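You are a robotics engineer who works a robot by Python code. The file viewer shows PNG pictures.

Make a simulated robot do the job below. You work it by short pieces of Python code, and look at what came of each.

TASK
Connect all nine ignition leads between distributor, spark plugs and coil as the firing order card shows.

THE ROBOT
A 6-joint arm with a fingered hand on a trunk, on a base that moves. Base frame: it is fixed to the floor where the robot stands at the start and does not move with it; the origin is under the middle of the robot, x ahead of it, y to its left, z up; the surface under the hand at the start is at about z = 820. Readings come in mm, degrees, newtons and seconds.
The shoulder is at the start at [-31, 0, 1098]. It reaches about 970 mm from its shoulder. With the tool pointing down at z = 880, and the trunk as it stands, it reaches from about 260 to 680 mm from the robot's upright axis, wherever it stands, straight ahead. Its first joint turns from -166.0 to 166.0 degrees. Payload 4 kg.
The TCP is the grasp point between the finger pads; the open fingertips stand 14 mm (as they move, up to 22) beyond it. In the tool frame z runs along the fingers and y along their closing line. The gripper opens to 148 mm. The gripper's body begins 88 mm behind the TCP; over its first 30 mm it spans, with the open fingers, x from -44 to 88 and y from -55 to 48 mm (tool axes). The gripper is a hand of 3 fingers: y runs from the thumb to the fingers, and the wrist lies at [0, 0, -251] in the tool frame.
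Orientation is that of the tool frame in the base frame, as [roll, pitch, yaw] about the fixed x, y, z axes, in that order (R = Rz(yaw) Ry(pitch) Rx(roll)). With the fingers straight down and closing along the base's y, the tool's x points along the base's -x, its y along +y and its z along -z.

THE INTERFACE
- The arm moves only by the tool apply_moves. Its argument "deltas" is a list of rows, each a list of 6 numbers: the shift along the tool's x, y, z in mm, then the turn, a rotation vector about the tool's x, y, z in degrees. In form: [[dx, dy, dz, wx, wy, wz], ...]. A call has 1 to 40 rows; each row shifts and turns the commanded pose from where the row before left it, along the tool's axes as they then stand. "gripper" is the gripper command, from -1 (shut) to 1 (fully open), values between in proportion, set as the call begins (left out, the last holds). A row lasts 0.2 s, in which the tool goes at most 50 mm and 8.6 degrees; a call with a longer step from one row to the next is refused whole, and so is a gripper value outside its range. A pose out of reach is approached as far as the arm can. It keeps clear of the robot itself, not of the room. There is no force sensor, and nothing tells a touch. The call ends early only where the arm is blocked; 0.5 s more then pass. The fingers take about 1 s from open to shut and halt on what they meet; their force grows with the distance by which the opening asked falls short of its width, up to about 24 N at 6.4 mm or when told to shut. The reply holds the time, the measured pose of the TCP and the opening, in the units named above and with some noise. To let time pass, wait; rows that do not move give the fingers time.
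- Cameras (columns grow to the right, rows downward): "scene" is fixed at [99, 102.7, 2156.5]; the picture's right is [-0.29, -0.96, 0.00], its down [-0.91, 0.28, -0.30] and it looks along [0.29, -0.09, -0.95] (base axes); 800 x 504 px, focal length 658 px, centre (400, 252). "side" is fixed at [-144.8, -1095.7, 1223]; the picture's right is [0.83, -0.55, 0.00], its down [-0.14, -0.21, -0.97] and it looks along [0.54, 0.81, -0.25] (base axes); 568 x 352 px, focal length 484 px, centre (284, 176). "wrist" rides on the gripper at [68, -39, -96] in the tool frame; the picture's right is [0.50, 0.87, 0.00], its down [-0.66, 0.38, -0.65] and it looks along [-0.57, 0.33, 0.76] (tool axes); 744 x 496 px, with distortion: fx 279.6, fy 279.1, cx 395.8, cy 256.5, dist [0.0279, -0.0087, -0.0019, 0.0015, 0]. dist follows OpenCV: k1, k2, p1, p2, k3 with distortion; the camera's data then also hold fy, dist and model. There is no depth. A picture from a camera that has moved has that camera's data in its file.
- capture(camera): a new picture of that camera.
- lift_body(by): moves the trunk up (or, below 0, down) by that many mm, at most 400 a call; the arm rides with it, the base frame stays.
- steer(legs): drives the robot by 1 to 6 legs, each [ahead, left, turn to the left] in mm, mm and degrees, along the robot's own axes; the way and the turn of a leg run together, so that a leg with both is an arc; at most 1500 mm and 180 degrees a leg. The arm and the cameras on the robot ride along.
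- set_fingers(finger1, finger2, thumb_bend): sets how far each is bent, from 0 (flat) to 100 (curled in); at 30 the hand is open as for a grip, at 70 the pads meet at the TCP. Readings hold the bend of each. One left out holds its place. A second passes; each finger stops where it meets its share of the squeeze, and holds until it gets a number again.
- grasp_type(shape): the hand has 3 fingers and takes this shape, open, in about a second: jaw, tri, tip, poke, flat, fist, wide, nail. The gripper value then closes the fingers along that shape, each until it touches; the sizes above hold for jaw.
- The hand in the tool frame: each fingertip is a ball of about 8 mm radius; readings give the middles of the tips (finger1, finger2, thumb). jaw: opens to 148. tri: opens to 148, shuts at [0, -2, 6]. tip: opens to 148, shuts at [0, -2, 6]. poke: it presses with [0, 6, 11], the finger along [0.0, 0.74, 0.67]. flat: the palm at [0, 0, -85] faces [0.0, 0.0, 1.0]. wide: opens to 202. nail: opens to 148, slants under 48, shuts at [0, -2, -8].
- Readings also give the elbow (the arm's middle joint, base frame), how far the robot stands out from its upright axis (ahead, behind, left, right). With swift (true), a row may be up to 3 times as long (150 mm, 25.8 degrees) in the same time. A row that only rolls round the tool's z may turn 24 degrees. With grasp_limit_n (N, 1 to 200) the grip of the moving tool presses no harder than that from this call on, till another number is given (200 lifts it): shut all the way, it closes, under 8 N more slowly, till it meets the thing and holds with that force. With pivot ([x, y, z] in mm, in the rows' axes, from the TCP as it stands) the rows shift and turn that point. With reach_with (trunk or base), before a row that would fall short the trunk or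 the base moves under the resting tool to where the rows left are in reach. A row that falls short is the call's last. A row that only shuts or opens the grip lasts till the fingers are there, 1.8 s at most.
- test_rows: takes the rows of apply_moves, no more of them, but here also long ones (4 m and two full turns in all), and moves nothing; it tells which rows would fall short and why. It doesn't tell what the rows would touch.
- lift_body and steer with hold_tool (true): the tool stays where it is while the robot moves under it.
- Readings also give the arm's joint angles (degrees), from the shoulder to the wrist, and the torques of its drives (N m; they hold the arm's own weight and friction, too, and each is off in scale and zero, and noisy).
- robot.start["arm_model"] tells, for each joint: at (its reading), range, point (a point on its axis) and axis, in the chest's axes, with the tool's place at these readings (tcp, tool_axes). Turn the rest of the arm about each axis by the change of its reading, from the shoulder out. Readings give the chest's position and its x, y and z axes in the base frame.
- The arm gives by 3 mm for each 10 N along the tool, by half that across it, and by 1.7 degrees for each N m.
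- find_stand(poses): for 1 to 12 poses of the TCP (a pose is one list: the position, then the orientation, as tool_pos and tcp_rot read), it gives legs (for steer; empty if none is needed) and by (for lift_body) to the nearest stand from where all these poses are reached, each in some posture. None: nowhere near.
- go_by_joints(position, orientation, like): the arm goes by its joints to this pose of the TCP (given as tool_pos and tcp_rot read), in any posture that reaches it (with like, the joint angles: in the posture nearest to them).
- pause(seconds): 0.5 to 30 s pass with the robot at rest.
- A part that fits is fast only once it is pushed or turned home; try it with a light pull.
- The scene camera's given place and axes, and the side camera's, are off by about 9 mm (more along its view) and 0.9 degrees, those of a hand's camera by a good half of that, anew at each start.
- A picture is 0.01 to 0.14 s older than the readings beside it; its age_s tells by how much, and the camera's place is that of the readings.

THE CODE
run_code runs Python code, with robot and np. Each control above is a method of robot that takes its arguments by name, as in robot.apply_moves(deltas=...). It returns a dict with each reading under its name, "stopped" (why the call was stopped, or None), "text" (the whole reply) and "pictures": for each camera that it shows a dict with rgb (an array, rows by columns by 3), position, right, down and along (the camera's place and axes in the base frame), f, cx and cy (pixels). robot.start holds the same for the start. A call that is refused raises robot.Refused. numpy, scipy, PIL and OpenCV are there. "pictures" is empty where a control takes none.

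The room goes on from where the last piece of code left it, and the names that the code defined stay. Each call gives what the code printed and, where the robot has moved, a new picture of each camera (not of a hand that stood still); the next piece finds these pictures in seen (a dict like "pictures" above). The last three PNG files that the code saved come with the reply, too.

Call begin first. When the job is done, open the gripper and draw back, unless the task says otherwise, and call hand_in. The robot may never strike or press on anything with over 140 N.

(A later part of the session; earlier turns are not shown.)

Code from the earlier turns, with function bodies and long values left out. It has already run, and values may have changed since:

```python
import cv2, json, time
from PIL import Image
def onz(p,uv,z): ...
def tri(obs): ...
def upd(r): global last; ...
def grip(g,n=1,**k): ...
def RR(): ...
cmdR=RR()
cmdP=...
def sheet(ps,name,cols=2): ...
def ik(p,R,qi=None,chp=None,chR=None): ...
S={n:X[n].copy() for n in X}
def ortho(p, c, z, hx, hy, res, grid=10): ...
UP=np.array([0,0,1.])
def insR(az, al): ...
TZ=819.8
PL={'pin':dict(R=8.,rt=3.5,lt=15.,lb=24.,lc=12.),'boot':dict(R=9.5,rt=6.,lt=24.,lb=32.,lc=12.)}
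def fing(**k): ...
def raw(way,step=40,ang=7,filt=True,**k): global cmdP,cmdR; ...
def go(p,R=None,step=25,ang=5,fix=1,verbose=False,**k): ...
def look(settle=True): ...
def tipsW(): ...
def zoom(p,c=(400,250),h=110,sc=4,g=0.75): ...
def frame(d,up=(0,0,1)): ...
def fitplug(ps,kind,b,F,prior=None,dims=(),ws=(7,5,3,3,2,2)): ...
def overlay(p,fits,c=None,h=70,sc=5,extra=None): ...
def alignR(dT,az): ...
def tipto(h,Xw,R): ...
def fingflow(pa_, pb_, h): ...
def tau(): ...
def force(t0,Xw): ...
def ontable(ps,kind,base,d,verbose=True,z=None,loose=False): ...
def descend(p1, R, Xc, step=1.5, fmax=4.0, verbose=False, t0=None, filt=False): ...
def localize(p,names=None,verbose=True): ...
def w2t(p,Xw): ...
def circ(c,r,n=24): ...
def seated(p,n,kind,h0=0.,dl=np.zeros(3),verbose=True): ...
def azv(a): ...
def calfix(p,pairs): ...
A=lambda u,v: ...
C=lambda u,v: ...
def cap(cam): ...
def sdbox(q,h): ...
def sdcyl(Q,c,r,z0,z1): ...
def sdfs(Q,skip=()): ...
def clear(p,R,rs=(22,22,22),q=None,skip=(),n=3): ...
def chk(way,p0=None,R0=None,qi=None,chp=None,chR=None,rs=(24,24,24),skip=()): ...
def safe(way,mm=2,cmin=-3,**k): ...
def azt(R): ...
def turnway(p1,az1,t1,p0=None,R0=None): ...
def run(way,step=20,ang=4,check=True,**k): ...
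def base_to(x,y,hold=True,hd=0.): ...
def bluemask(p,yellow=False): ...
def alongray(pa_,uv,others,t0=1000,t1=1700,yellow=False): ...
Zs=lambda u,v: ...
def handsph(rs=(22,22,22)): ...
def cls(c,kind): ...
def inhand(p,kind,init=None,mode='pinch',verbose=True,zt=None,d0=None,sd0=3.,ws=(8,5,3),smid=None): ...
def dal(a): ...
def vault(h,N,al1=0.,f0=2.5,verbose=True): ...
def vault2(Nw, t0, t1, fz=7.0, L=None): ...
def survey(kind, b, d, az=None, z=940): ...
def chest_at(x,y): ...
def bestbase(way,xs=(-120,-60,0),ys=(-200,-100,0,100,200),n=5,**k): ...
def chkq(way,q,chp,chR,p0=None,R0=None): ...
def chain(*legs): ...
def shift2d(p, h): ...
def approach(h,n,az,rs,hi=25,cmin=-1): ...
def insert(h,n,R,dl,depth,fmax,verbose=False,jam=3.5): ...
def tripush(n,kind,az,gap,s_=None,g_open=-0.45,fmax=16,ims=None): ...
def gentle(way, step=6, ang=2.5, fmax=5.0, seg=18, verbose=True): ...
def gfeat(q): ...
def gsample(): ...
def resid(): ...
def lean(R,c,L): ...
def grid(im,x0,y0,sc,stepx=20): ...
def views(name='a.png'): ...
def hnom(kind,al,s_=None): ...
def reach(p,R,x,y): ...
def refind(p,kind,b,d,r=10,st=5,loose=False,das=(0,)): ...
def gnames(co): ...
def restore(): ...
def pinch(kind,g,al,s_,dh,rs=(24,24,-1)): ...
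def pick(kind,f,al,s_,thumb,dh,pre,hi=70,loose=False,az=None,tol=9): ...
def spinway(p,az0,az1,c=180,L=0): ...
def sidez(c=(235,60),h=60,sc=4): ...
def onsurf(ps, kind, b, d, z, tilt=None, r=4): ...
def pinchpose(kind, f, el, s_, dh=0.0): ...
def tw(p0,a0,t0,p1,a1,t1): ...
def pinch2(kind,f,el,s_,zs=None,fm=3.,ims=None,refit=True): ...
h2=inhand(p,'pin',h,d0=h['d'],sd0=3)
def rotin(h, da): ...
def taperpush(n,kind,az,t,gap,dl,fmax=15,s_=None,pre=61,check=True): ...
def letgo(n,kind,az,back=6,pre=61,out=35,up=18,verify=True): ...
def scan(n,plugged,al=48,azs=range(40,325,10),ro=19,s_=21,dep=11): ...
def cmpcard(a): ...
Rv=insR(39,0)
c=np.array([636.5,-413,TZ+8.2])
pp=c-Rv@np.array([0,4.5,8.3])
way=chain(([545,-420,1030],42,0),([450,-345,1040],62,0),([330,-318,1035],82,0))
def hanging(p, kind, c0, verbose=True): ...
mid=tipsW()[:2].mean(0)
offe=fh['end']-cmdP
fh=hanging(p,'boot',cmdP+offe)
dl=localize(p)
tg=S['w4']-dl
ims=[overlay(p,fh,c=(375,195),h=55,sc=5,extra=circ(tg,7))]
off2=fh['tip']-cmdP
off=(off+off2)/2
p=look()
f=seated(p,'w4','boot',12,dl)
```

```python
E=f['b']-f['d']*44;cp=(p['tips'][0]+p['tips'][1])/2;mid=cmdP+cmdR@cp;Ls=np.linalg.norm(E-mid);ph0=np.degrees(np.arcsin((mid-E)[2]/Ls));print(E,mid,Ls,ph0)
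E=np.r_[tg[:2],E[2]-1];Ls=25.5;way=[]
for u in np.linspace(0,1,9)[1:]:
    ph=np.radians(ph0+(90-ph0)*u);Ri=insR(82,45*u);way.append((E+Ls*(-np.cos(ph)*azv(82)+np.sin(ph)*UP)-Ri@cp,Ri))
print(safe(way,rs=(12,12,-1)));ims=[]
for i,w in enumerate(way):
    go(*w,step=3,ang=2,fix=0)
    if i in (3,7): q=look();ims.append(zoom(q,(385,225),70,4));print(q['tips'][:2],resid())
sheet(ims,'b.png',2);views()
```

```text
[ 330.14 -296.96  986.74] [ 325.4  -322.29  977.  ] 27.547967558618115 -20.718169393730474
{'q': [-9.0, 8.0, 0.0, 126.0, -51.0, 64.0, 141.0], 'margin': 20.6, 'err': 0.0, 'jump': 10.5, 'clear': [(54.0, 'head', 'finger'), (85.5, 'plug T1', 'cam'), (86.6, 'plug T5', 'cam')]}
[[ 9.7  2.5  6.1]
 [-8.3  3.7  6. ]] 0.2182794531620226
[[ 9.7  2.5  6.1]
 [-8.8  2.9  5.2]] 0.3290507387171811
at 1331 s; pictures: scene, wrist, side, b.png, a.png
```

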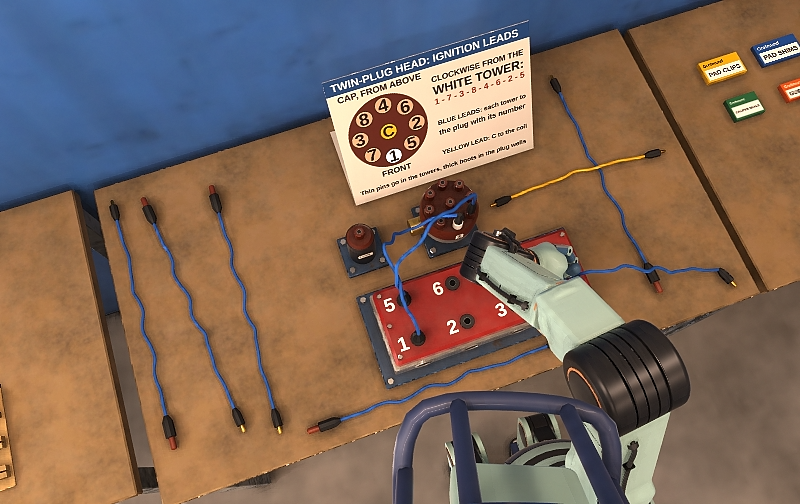

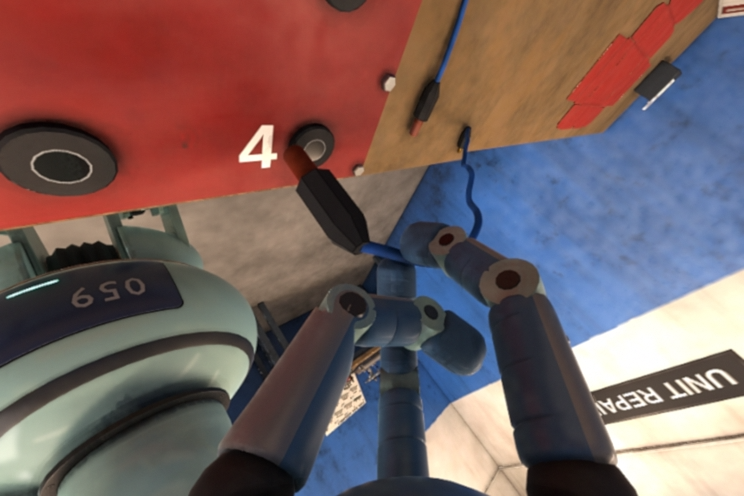

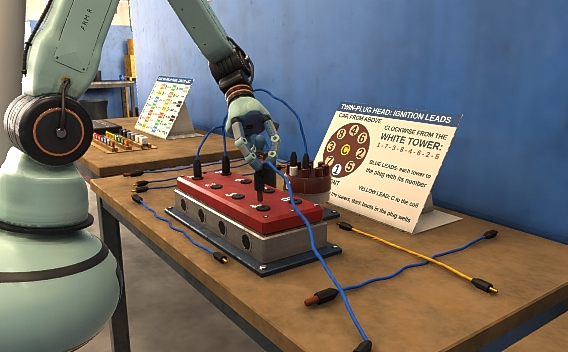

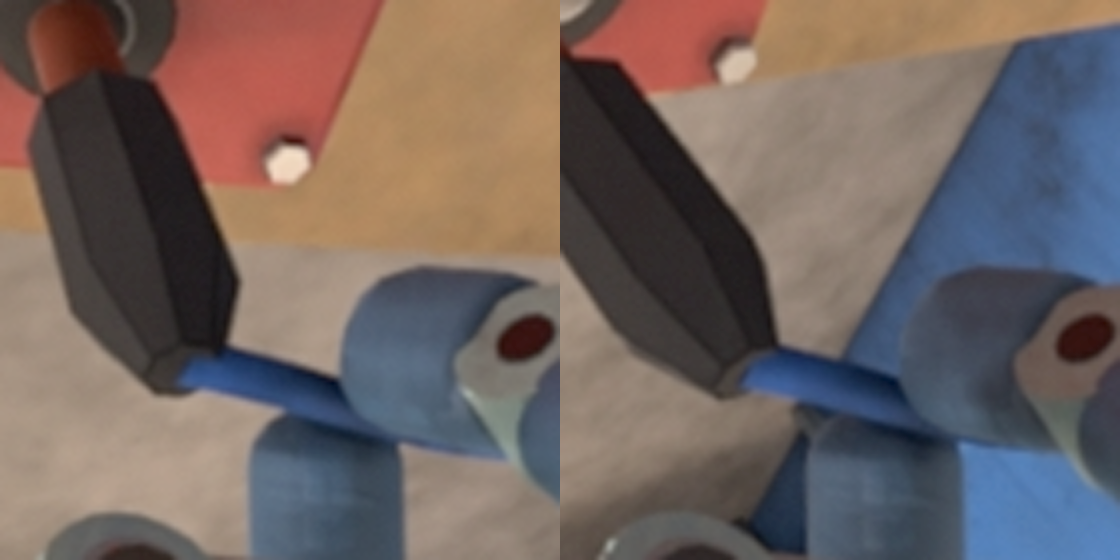

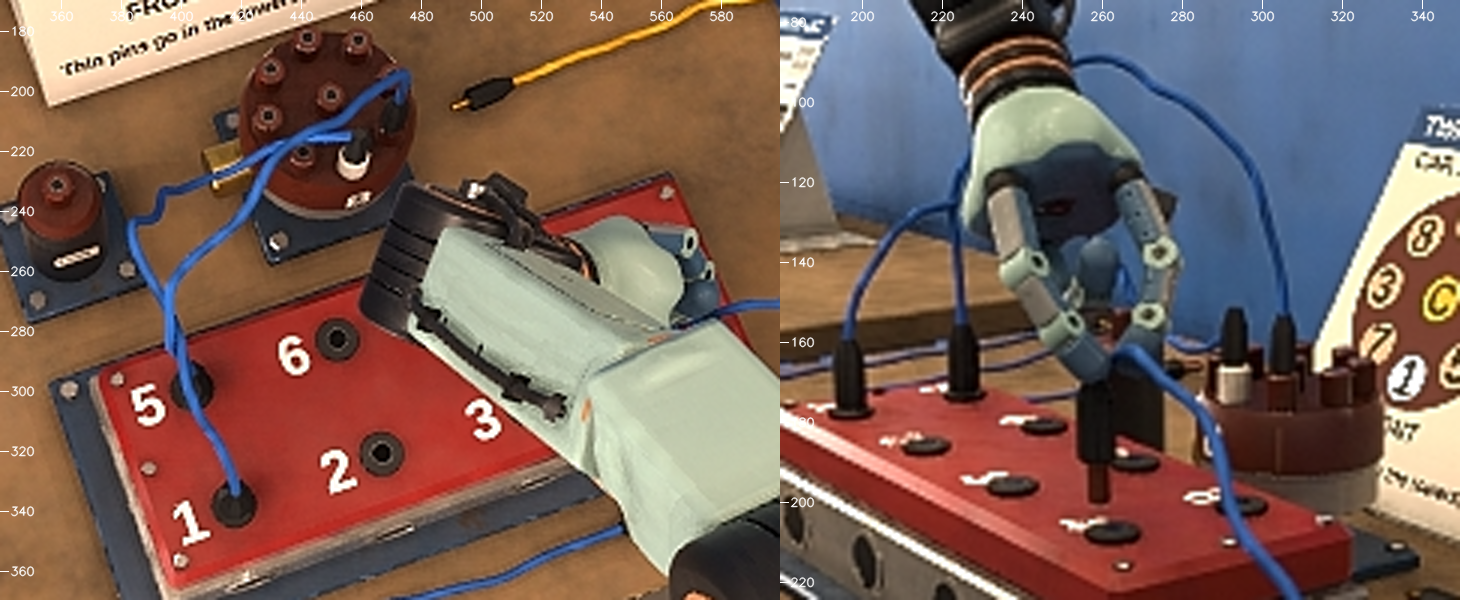

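```python
def dropin(n,kind,depth,fmax=3.,ims=None,c0=None):
    m=PL[kind];upd(robot.pause(seconds=1));p=look();cp=(p['tips'][0]+p['tips'][1])/2
    fh=hanging(p,kind,cmdP+cmdR@(cp+25*dal(98)) if c0 is None else c0);assert fh['n']>60
    dl=localize(p);off=fh['tip']-cmdP;offe=fh['end']-cmdP;tg=S[n]-dl
    go(tg+[0,0,12]-off,None,step=3,fix=0);go(tg+[0,0,5]-off,None,step=1.5,fix=1);upd(robot.pause(seconds=1.5))
    p=look();fh=hanging(p,kind,cmdP+offe);dl=localize(p);tg=S[n]-dl;off2=fh['tip']-cmdP;print(off,off2);assert np.linalg.norm(off-off2)<4;off=(off+off2)/2
    if ims is not None: ims.append(overlay(p,fh,h=60,sc=4,extra=circ(tg,7)))
    go(tg+[0,0,3]-off,None,step=1,fix=0);upd(robot.pause(seconds=1))
    print(descend(tg-[0,0,depth]-off,cmdR,cmdP,step=1.5,fmax=fmax))
    p=look();f=seated(p,n,kind,m['lt']-9,dl)
    if ims is not None: ims.append(overlay(p,f,h=60,sc=4,extra=circ(tg,7)))
    return f,dl
R2=insR(82,62);w=[(cmdP+cmdR@cp+[0,0,6]-R2@cp,R2)];print(safe(w+[(w[0][0]-[0,0,45],R2)],rs=(12,12,-1)));assert gentle(w,step=4,ang=2)
ims=[];f,dl=dropin('w4','boot',16,ims=ims);sheet(ims,'b.png',2)
```

```text
{'q': [-14.0, 23.0, 0.0, 125.0, -61.0, 74.0, 159.0], 'margin': 13.0, 'err': 0.0, 'jump': 7.0, 'clear': [(35.9, 'head', 'cam'), (63.9, 'plug T1', 'cam'), (64.0, 'cap', 'cam')]}
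felt [0.2, 0.4]
hang: tip [ 328.54 -283.3   930.39] d [ 0.02  0.02 -1.  ] end [ 327.14 -284.64  998.06] end-pinch [ -1.17  12.51 -19.74] 227 246 0.22
rings [] -> true minus believed [0. 0. 0.]
hang: tip [ 328.31 -297.33  929.54] d [ 0.02  0.02 -1.  ] end [ 326.94 -298.43  997.22] end-pinch [ -1.11  12.19 -19.97] 223 246 0.22
rings [] -> true minus believed [0. 0. 0.]
[ -0.2    7.59 -87.7 ] [ -0.19   7.04 -87.94]
(True, array([-0.1 , -0.51,  1.86]))
w4 gap 17.3 dir [-0.07 -0.12 -0.99] 179 241
at 1357 s; pictures: scene, wrist, side, b.png
```

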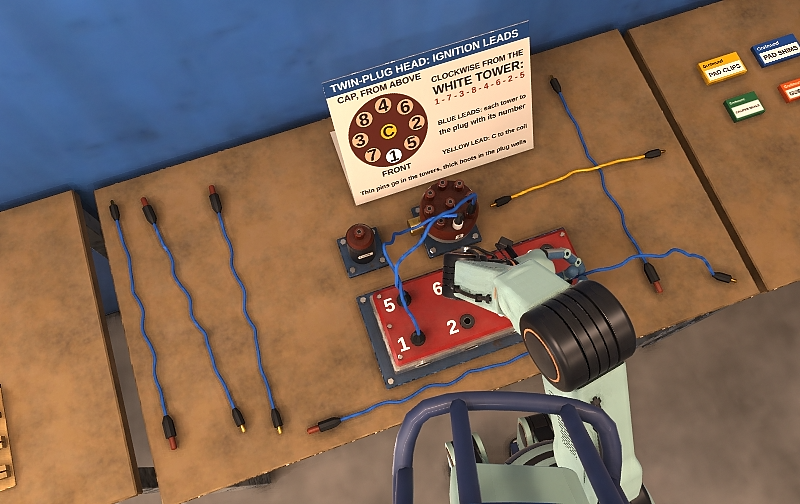

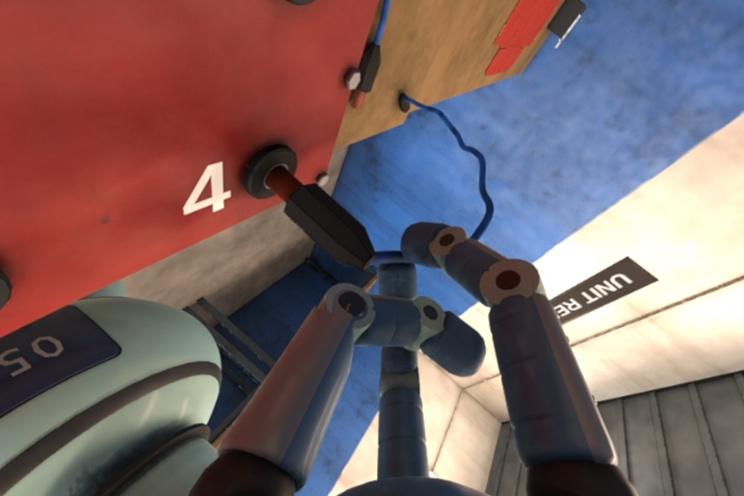

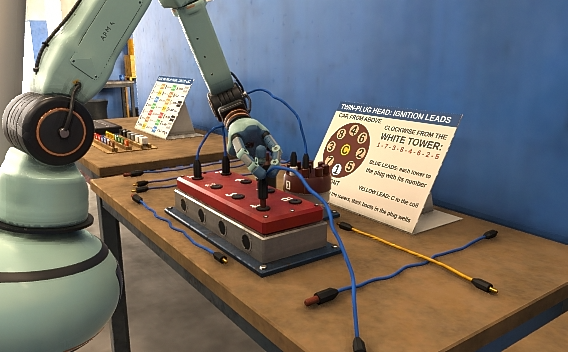

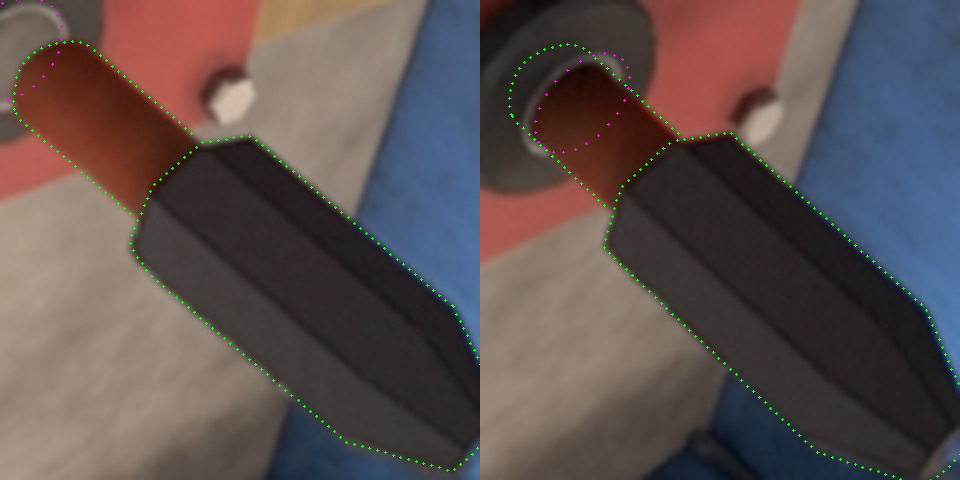

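```python
E=f['b']-f['d']*44;print(E)
raw([(cmdP+np.r_[(S['w4'][:2]-E[:2])*0.9,-1],None)],1.5,1,filt=False);t0=tau()
print(descend(cmdP+[0,-2.5,-5],cmdR,cmdP,step=1.2,fmax=3))
p=look();f=seated(p,'w4','boot',15,dl);ims=[overlay(p,f,h=60,sc=4)]
fing(finger1=64,finger2=64);p=look();f=seated(p,'w4','boot',15,dl);ims.append(overlay(p,f,h=60,sc=4));sheet(ims,'b.png',2)
```

```text
[ 331.54 -288.78  985.57]
(True, array([ 0.22, -0.25, -0.37]))
w4 gap 15.7 dir [ 0.01 -0.   -1.  ] 186 266
bend [64.0, 64.0, 100.0] tips [[16.3, 9.2, 6.0], [-16.1, 8.5, 6.1], [-0.4, 27.2, -38.2]]
w4 gap 15.8 dir [-0.04  0.02 -1.  ] 187 265
at 1364 s; pictures: scene, wrist, side, b.png
```

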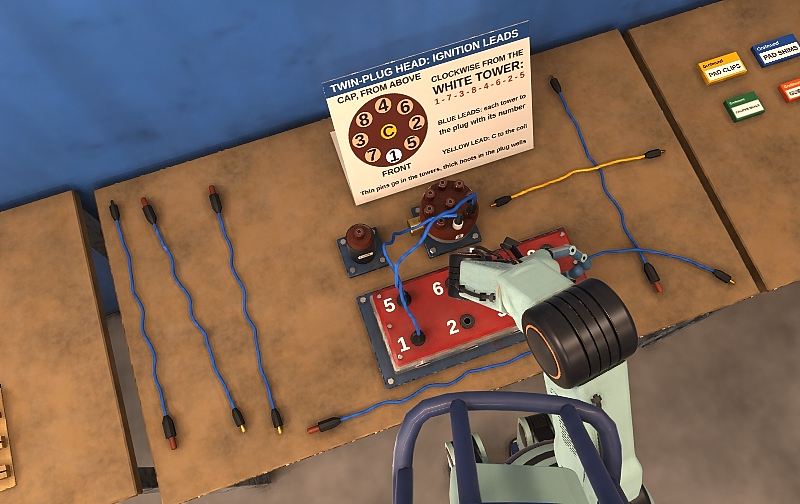

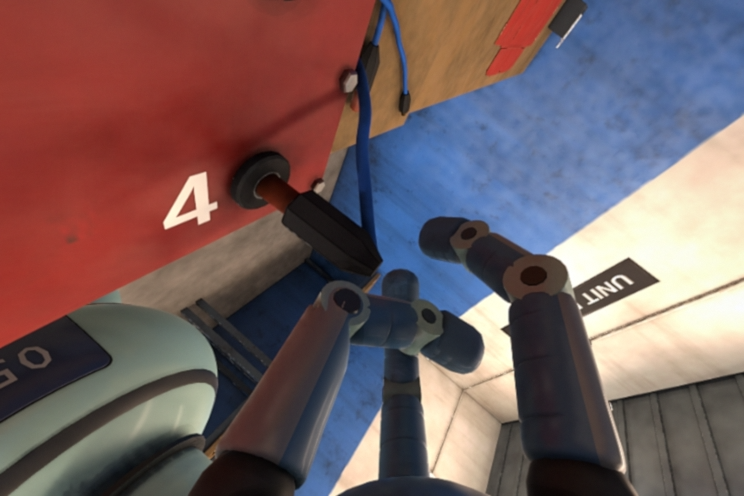

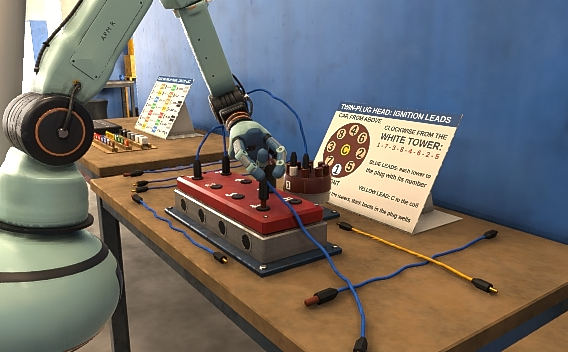

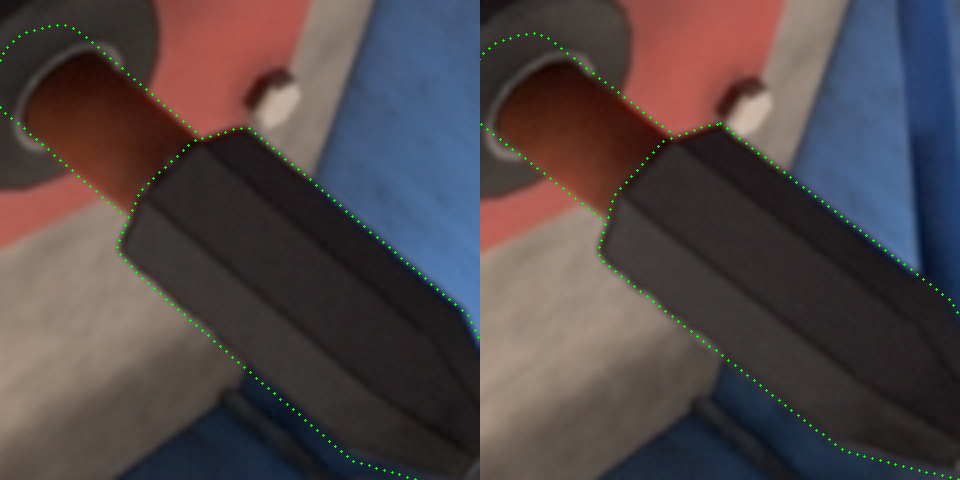

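```python
fing(finger1=60,finger2=60)
p=taperpush('w4','boot',82,42,15.8,np.zeros(3),s_=37);ims=[zoom(p,(385,225),65,4)]
ok,im=letgo('w4','boot',82,pre=60,out=20,up=35);ims.append(cv2.resize(im,(520,520)));sheet(ims,'b.png',2)
```

```text
bend [60.0, 60.0, 100.0] tips [[22.6, 12.6, 5.5], [-23.1, 12.4, 5.8], [0.2, 27.4, -38.7]]
{'q': [-7.0, 15.0, 0.0, 128.0, -53.0, 56.0, 146.0], 'margin': 19.3, 'err': 0.0, 'jump': 5.1, 'clear': [(27.6, 'head', 'finger'), (69.4, 'plug T1', 'cam'), (70.7, 'plug T5', 'cam')]}
bend [65.0, 65.0, 100.0] tips [[13.1, 6.5, 9.0], [-13.3, 5.6, 9.2], [0.2, 27.4, -38.7]]
1.5:4.2 3.0:4.8 4.5:3.9 6.0:5.6 7.5:5.9 9.0:6.9 10.5:8.6 12.0:9.9 13.5:12.5 15.0:14.8 16.5:17.6 [-1.41  1.19 17.56] [[11.8, 9.5, 9.2], [-14.8, 10.8, 9.3], [0.2, 27.4, -38.7]]
bend [60.0, 60.0, 100.0] tips [[23.6, 12.5, 6.9], [-21.7, 13.2, 5.8], [0.2, 27.4, -38.7]]
felt [0.5, 0.1, 0.4, 0.2]
w4 gap 8.1 dir [-0.06 -0.05 -1.  ] 107 160
at 1384 s; pictures: scene, wrist, side, b.png
```

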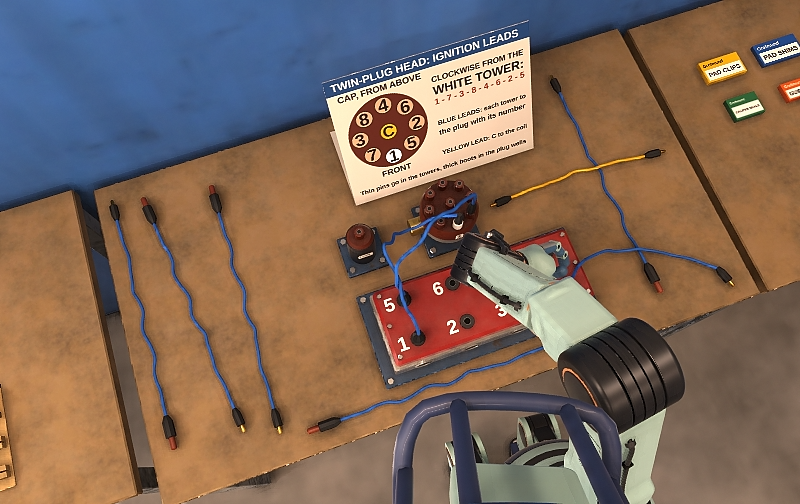

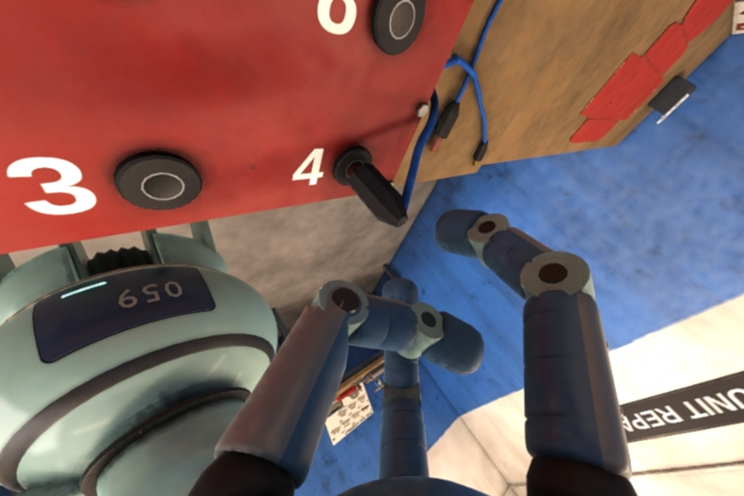

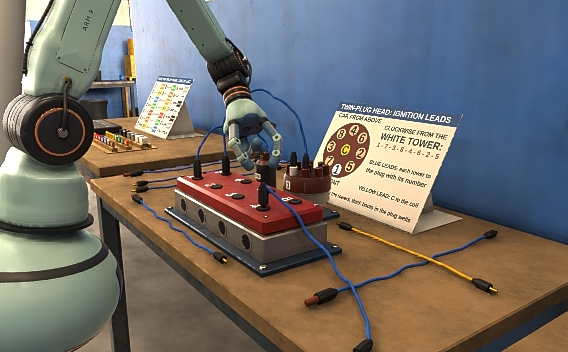

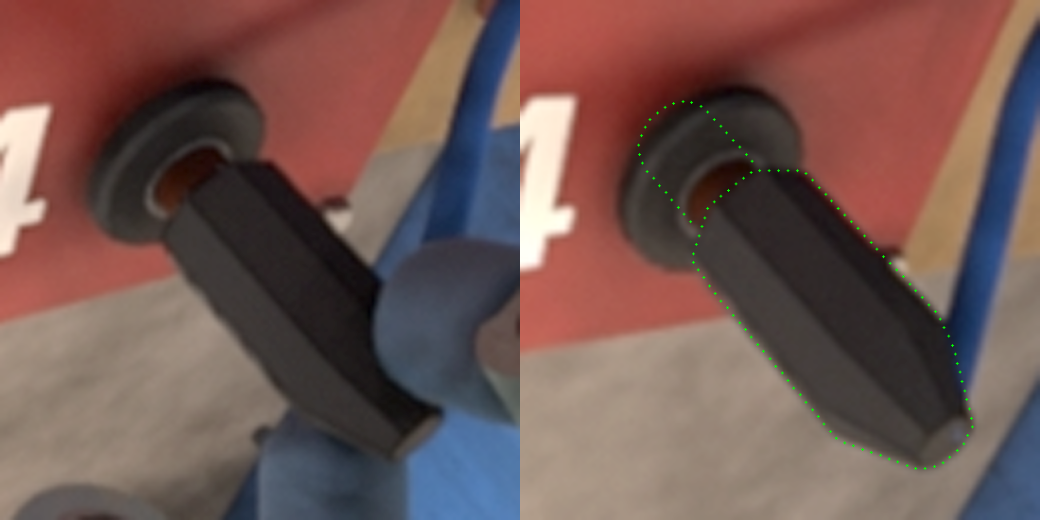

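```python
run(chain((S['w4']+[0,10,95],82,0)),rs=(24,24,-1),step=10);grip(-0.45,3)
ims=[];f=tripush('w4','boot',82,8,fmax=24,ims=ims);sheet(ims,'b.png',2)
```

```text
w4 gap 4.9 dir [ 0.02  0.04 -1.  ] 80 163
1:0.7 2:4.9 3:6.2 4:7.2 5:10.4 6:10.8 7:9.4 8:9.6 9:8.8 10:8.2 11:8.5 12:7.8 13:12.5 14:14.3 15:15.4 16:18.6 17:17.3 18:22.6 [[13.6, 8.6, 5.5], [-11.4, 5.5, 4.7], [0.6, -12.7, 5.0]]
w4 gap -1.5 dir [ 0.01  0.01 -1.  ] 69 144
at 1410 s; pictures: scene, wrist, side, b.png
```

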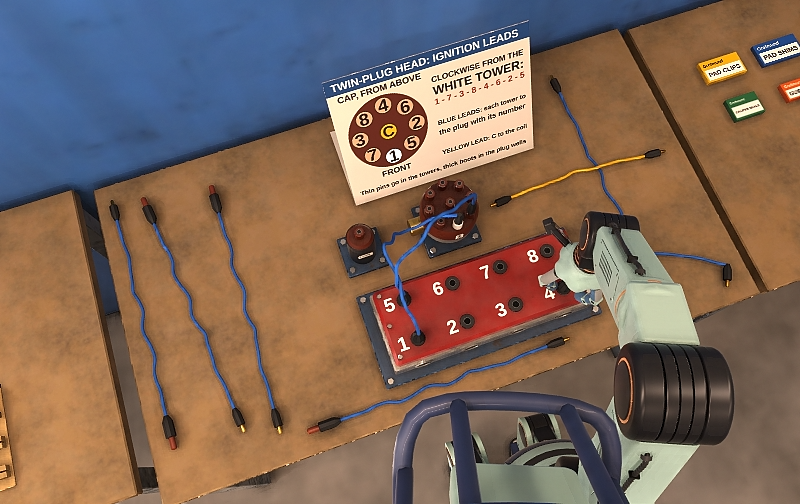

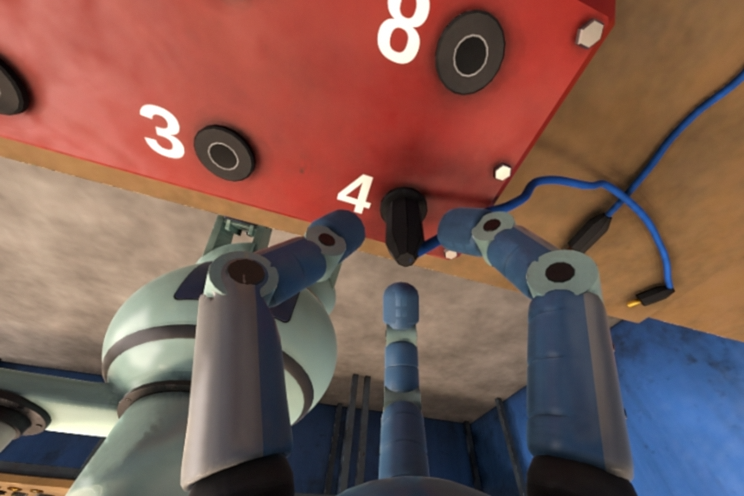

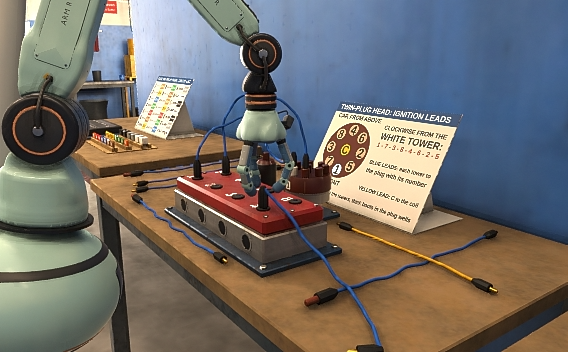

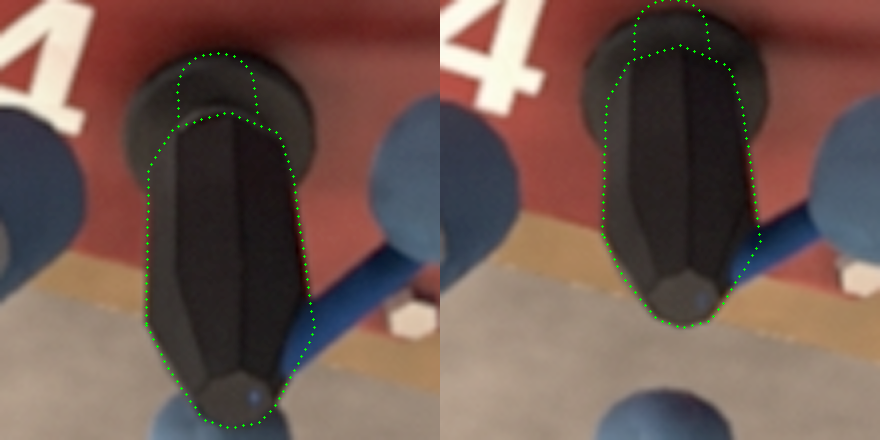

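```python
assert gentle([(cmdP+[0,5,60],None)],step=8,seg=30)
fing(finger1=61.5,finger2=61.5,thumb_bend=58)
run(chain(([450,-320,1060],88,0),([555,-300,940],90,-15)),rs=(24,24,30));p=look()
b0=onz(cap('scene'),(497,203),828);print(b0)
fY=refind(p,'pin',b0,azv(90),r=10,das=(-10,0,10))
Image.fromarray(ortho(p,(570,-280),828,60,60,0.25,20)).save('b.png')
for el in (42,48,54):
    pp,Rp=pinchpose('pin',fY,el,18);print(el,clear(pp,Rp,(24,24,30),ik(pp,Rp)[0],skip=('table',)))
for al in (42,50,58):
    h=hnom('pin',al,20)
    print(al,[(az,clear(tipto(h,S['TC']-[0,0,11],alignR(h['d'],az)),alignR(h['d'],az),(16,16,12),None,n=1)[0][:2]) for az in (60,65,70,75,80)])
el=45;pp,Rp=pinchpose('pin',fY,el,18);h=hnom('pin',48,20);R=alignR(h['d'],70);pin_=tipto(h,S['TC']-[0,0,14],R)
way=chain((pp+[0,0,50],*azt(Rp)),(pp,Rp),(pp+[0,0,100],90,-45),([600,-180,1060],80,0),(pin_+[0,0,60],70,48),(pin_,R))
print(bestbase(way,xs=(0,),ys=(-250,-170,-100,-30,50),n=6))
```

```text
felt [0.4, 0.5, 0.4]
bend [61.0, 61.0, 57.0] tips [[20.7, 11.3, 5.0], [-20.9, 12.6, 5.7], [0.3, -32.1, 6.0]]
[ 565.76 -260.98  828.  ]
on table [ 565.71 -255.73  827.72] [-0.09  1.    0.01] roll 7 80 115 0.26
42 [(42.7, 'card', 'finger'), (43.8, 'cap', 'finger'), (49.0, 'head', 'finger')]
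48 [(40.9, 'cap', 'finger'), (45.3, 'card', 'finger'), (50.4, 'head', 'finger')]
54 [(38.3, 'cap', 'finger'), (47.9, 'card', 'finger'), (52.0, 'head', 'finger')]
42 [(60, (2.0, 'towers')), (65, (2.9, 'towers')), (70, (3.3, 'towers')), (75, (2.8, 'towers')), (80, (2.0, 'towers'))]
50 [(60, (-3.2, 'towers')), (65, (-1.5, 'towers')), (70, (0.4, 'towers')), (75, (-1.7, 'towers')), (80, (-3.2, 'towers'))]
58 [(60, (-7.9, 'towers')), (65, (-4.1, 'towers')), (70, (-2.3, 'towers')), (75, (-4.4, 'towers')), (80, (-8.2, 'towers'))]
[(16, 0, -100, [-13.0, 50.0, 0.0, 58.0, -40.0, 94.0, 132.0]), (9, 0, -170, [-19.0, 54.0, 0.0, 49.0, -39.0, 101.0, 134.0]), (-4, 0, -250, [-25.0, 64.0, 0.0, 30.0, -38.0, 112.0, 132.0]), (-86, 0, 50, [37.0, 71.0, 0.0, 17.0, 24.0, 101.0, 51.0]), (-93, 0, -30, [34.0, 77.0, 0.0, 17.0, 39.0, 108.0, 51.0])]
at 1418 s; pictures: scene, wrist, side, b.png
```

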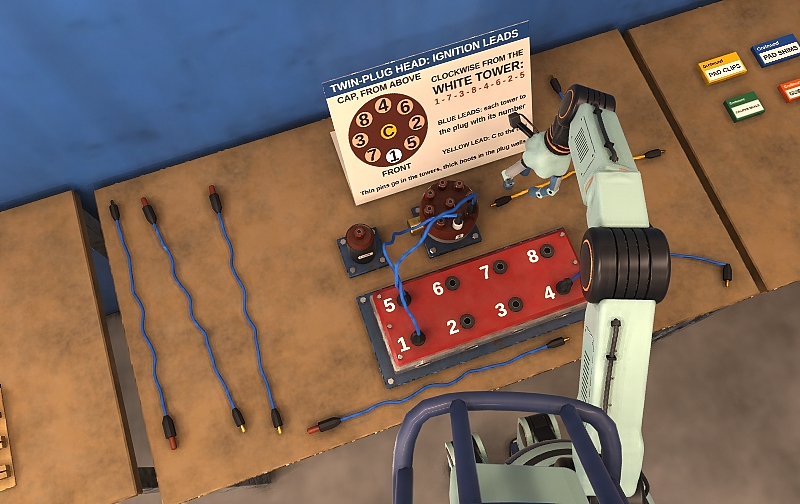

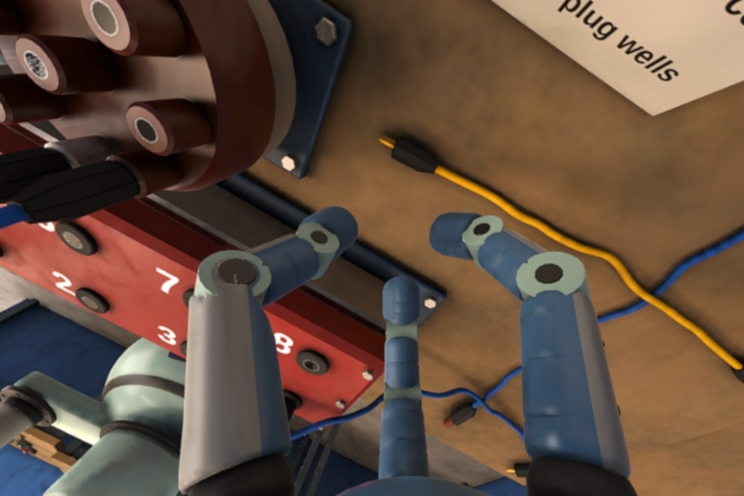

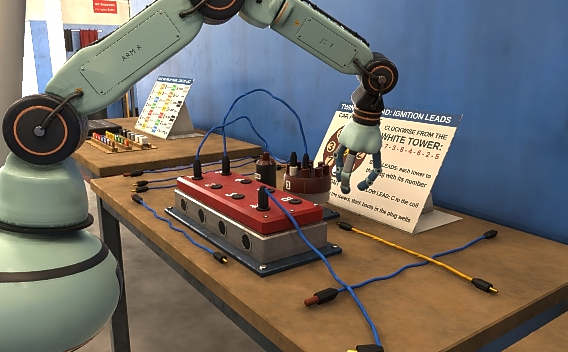

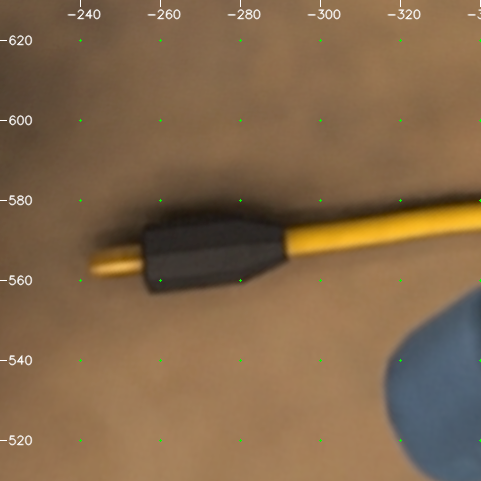

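```python
base_to(0,-105)
el=42;pp,Rp=pinchpose('pin',fY,el,18)
way=chain((pp+[0,-10,70],*azt(Rp)),(pp+[0,0,25],Rp));print(safe(way+[(pp,Rp)],rs=(24,24,30),cmin=-4))
run(way,step=10,rs=(24,24,30))
ims=[];f=pinch2('pin',fY,el,18,ims=ims);fing(thumb_bend=68.3)
gentle([(cmdP+[0,0,25],None)],step=4,seg=13)
p=look();h=inhand(p,'pin',mode='two',d0=dal(el),sd0=6)
ims.append(overlay(h['q'],h,c=(400,250),h=65,sc=4));sheet(ims,'a.png',2)
```

```text
base [2.4, -103.8, -0.1] None []
{'q': [30.0, 76.0, 0.0, 28.0, 42.0, 99.0, 49.0], 'margin': 11.0, 'err': 0.0, 'jump': 14.6, 'clear': [(-2.7, 'table', 'finger'), (42.7, 'card', 'finger'), (43.8, 'cap', 'finger')]}
fit [ 565.93 -256.25  827.92] [-0.08  1.    0.02] az 94.8 tilt 1.4 roll 6 82 149 0.23
down False [-0.53  2.4   5.82] left 1.6
bend [61.0, 62.0, 57.0] tips [[23.8, 12.4, 5.3], [-20.3, 10.8, 4.9], [0.3, -32.1, 6.0]]
bend [66.0, 65.0, 57.0] tips [[14.3, 5.5, 6.8], [-15.0, 8.3, 7.3], [0.3, -32.1, 6.0]]
tips z above surface [9.82 7.41]
bend [66.0, 65.0, 68.0] tips [[14.0, 7.3, 7.5], [-15.0, 8.3, 7.3], [-0.2, -12.3, 5.9]]
felt [0.5, 0.7]
in hand: tip [ -4.94 -13.12  39.67] al 34.8 yaw -5.7 s 24.1 off [ 0.4 -0.7 -0.4] n 63 144 rms 0.32 tipd [15.2, 14.3, 18.7] | W [ 559.12 -237.87  846.99] [-0.18  0.98 -0.13]
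at 1439 s; pictures: scene, wrist, side, a.png
```

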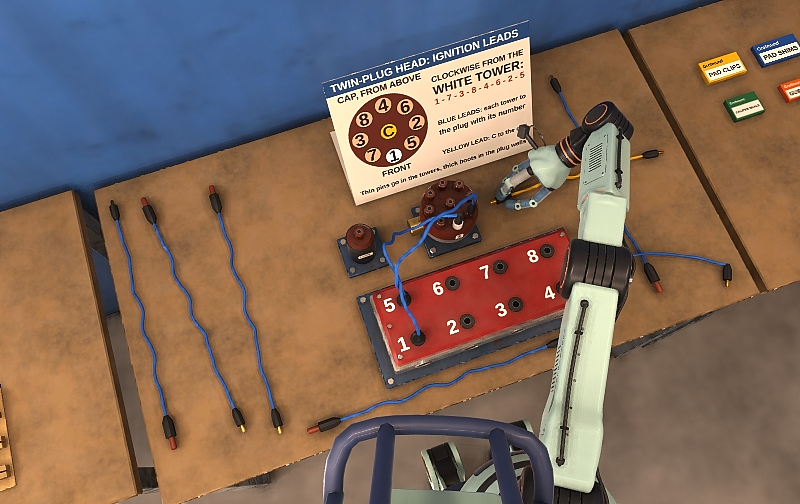

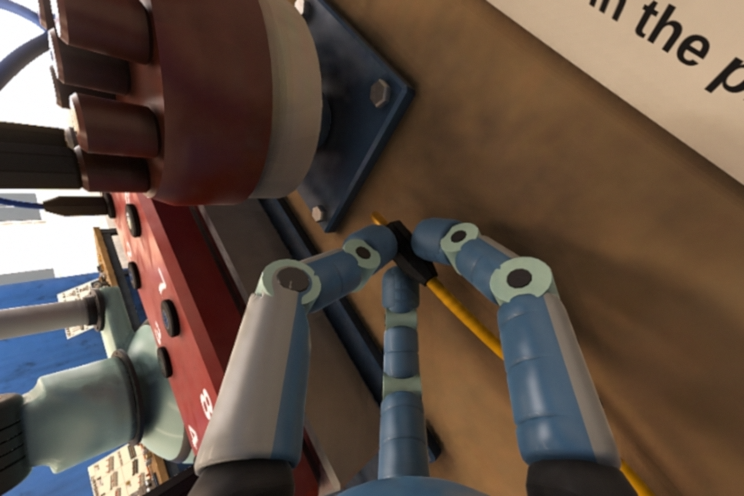

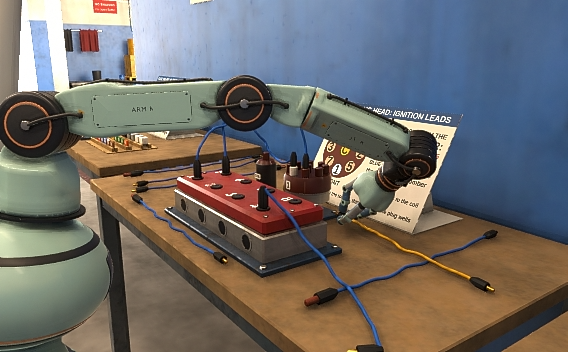

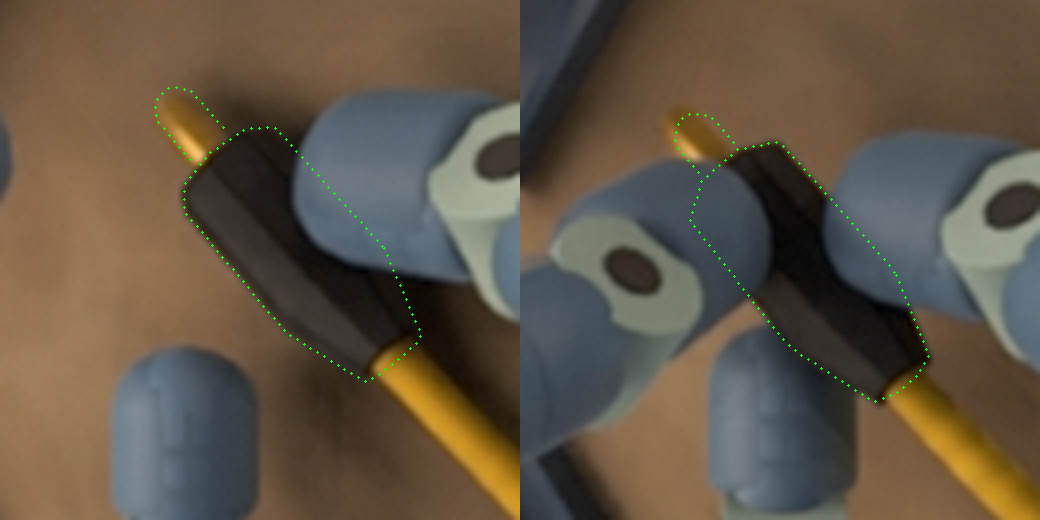

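```python
hY=h;RST=(16,16,12);R=alignR(dal(40),70);h=hnom('pin',40,21)
way=chain(([590,-285,930],92,-48),([605,-250,1020],90,-40),([612,-130,1040],82,-5),(tipto(h,S['TC']+[25,35,35],R),R),(tipto(h,S['TC']+[0,0,25],R),R));print(safe(way,rs=RST))
assert gentle(way,step=12,ang=5,seg=60,fmax=4)
p=look();print(p['tips']);h2=inhand(p,'pin',hY,mode='two',d0=dal(40),sd0=8)
sheet([overlay(h2['q'],h2,c=(395,240),h=55,sc=6),zoom(p,(395,240),55,6)],'b.png',2)
```

```text
Traceback (most recent call last):
  File "code151", line 2, in <module>
    way=chain(([590,-285,930],92,-48),([605,-250,1020],90,-40),([612,-130,1040],82,-5),(tipto(h,S['TC']+[25,35,35],R),R),(tipto(h,S['TC']+[0,0,25],R),R));print(safe(way,rs=RST))
                                                                                                                                                                ~~~~^^^^^^^^^^^^
  File "code54", line 53, in safe
    if c['margin']<mm or c['err']>1 or c['jump']>35 or c['clear'][0][0]<cmin: raise RuntimeError('unsafe '+str(c))
                                                                              ^^^^^^^^^^^^^^^^^^^^^^^^^^^^^^^^^^^^
RuntimeError: unsafe {'q': [-12.0, 89.0, 0.0, -36.0, -49.0, 131.0, 93.0], 'margin': -38.5, 'err': 1.6, 'jump': 14.5, 'clear': [(21.9, 'plug T1', 'finger'), (30.7, 'plug T5', 'finger'), (39.2, 'towers', 'finger')]}
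at 1439 s; pictures: none, as the robot has not moved
```

```python
way=chain(([580,-285,920],92,-40),([595,-265,1010],90,-15),([605,-135,1035],82,0),(tipto(h,S['TC']+[25,25,32],R),R),(tipto(h,S['TC']+[0,0,25],R),R));print(safe(way,rs=RST))
assert gentle(way,step=12,ang=5,seg=60,fmax=4)
p=look();print(p['tips']);h2=inhand(p,'pin',hY,mode='two',d0=dal(40),sd0=8)
sheet([overlay(h2['q'],h2,c=(395,240),h=55,sc=6),zoom(p,(395,240),55,6)],'b.png',2)
```

```text
{'q': [-12.0, 43.0, 0.0, 61.0, -35.0, 92.0, 128.0], 'margin': 16.6, 'err': 0.0, 'jump': 13.5, 'clear': [(21.9, 'plug T1', 'finger'), (30.7, 'plug T5', 'finger'), (39.2, 'towers', 'finger')]}
felt [0.4, 0.7, 0.5, 0.4, 0.6, 0.3, 0.2, 0.5, 0.5, 0.4, 0.6, 0.6, 0.4]
[[  9.4   7.2   6.1]
 [-12.3   8.1   6.8]
 [ -0.8 -12.    6.2]]
in hand: tip [ -0.66 -19.98  32.58] al 42.8 yaw 1.4 s 23.7 off [0.1 1.9 1.7] n 30 160 rms 0.17 tipd [11.1, 11.2, 12.1] | W [ 554.18 -132.47  977.05] [ 0.03  0.04 -1.  ]
at 1455 s; pictures: scene, wrist, side, b.png
```

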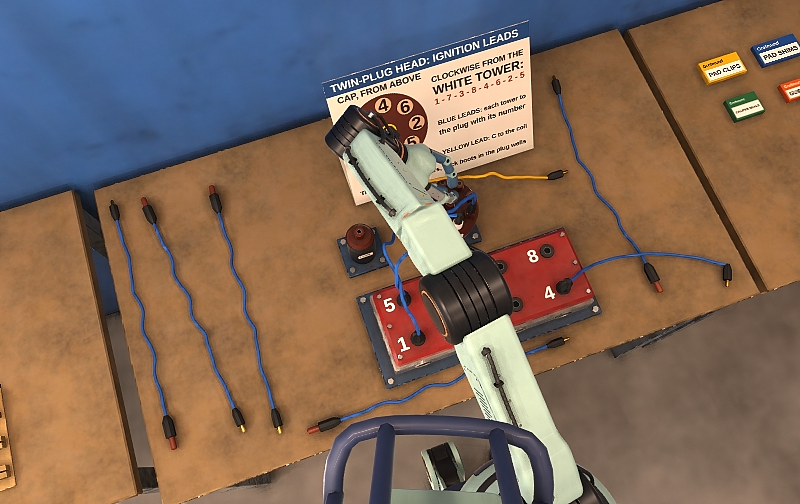

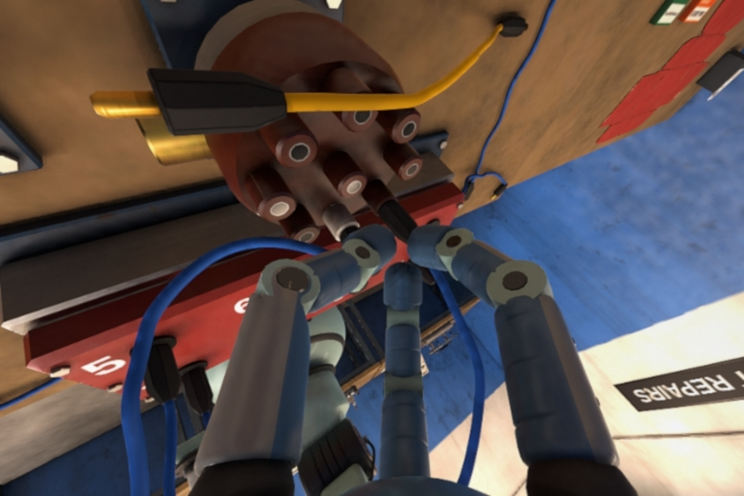

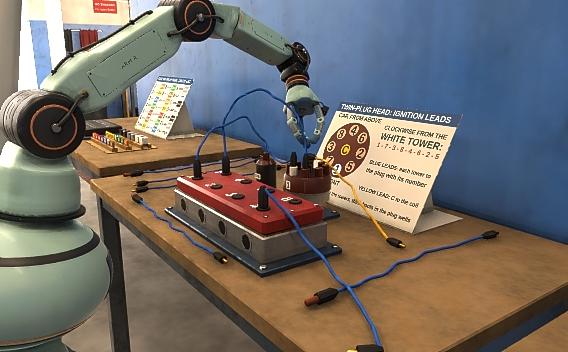

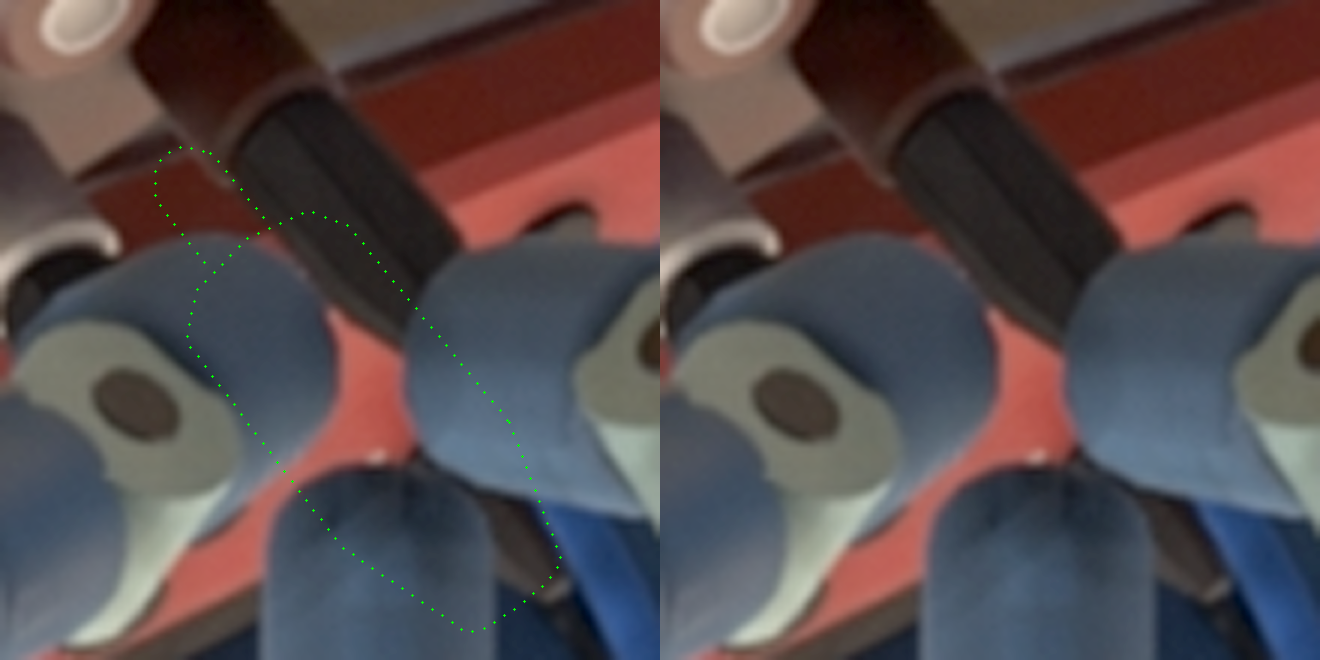

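```python
pA=p;sA=cap('scene');sB=cap('side')
e0=tri([(pA,(287,102)),(sB,(314,158))]) if False else None
assert gentle([(cmdP+[15,10,45],None)],step=8,seg=30)
fing(finger1=62,finger2=62,thumb_bend=100)
run(chain(([600,-105,1050],90,0)),rs=(24,24,-1),step=10);pB=look()
```

```text
felt [0.3, 0.3]
bend [62.0, 62.0, 100.0] tips [[19.2, 11.7, 6.2], [-19.4, 11.3, 5.9], [0.3, 28.0, -36.0]]
at 1462 s; pictures: scene, wrist, side
```

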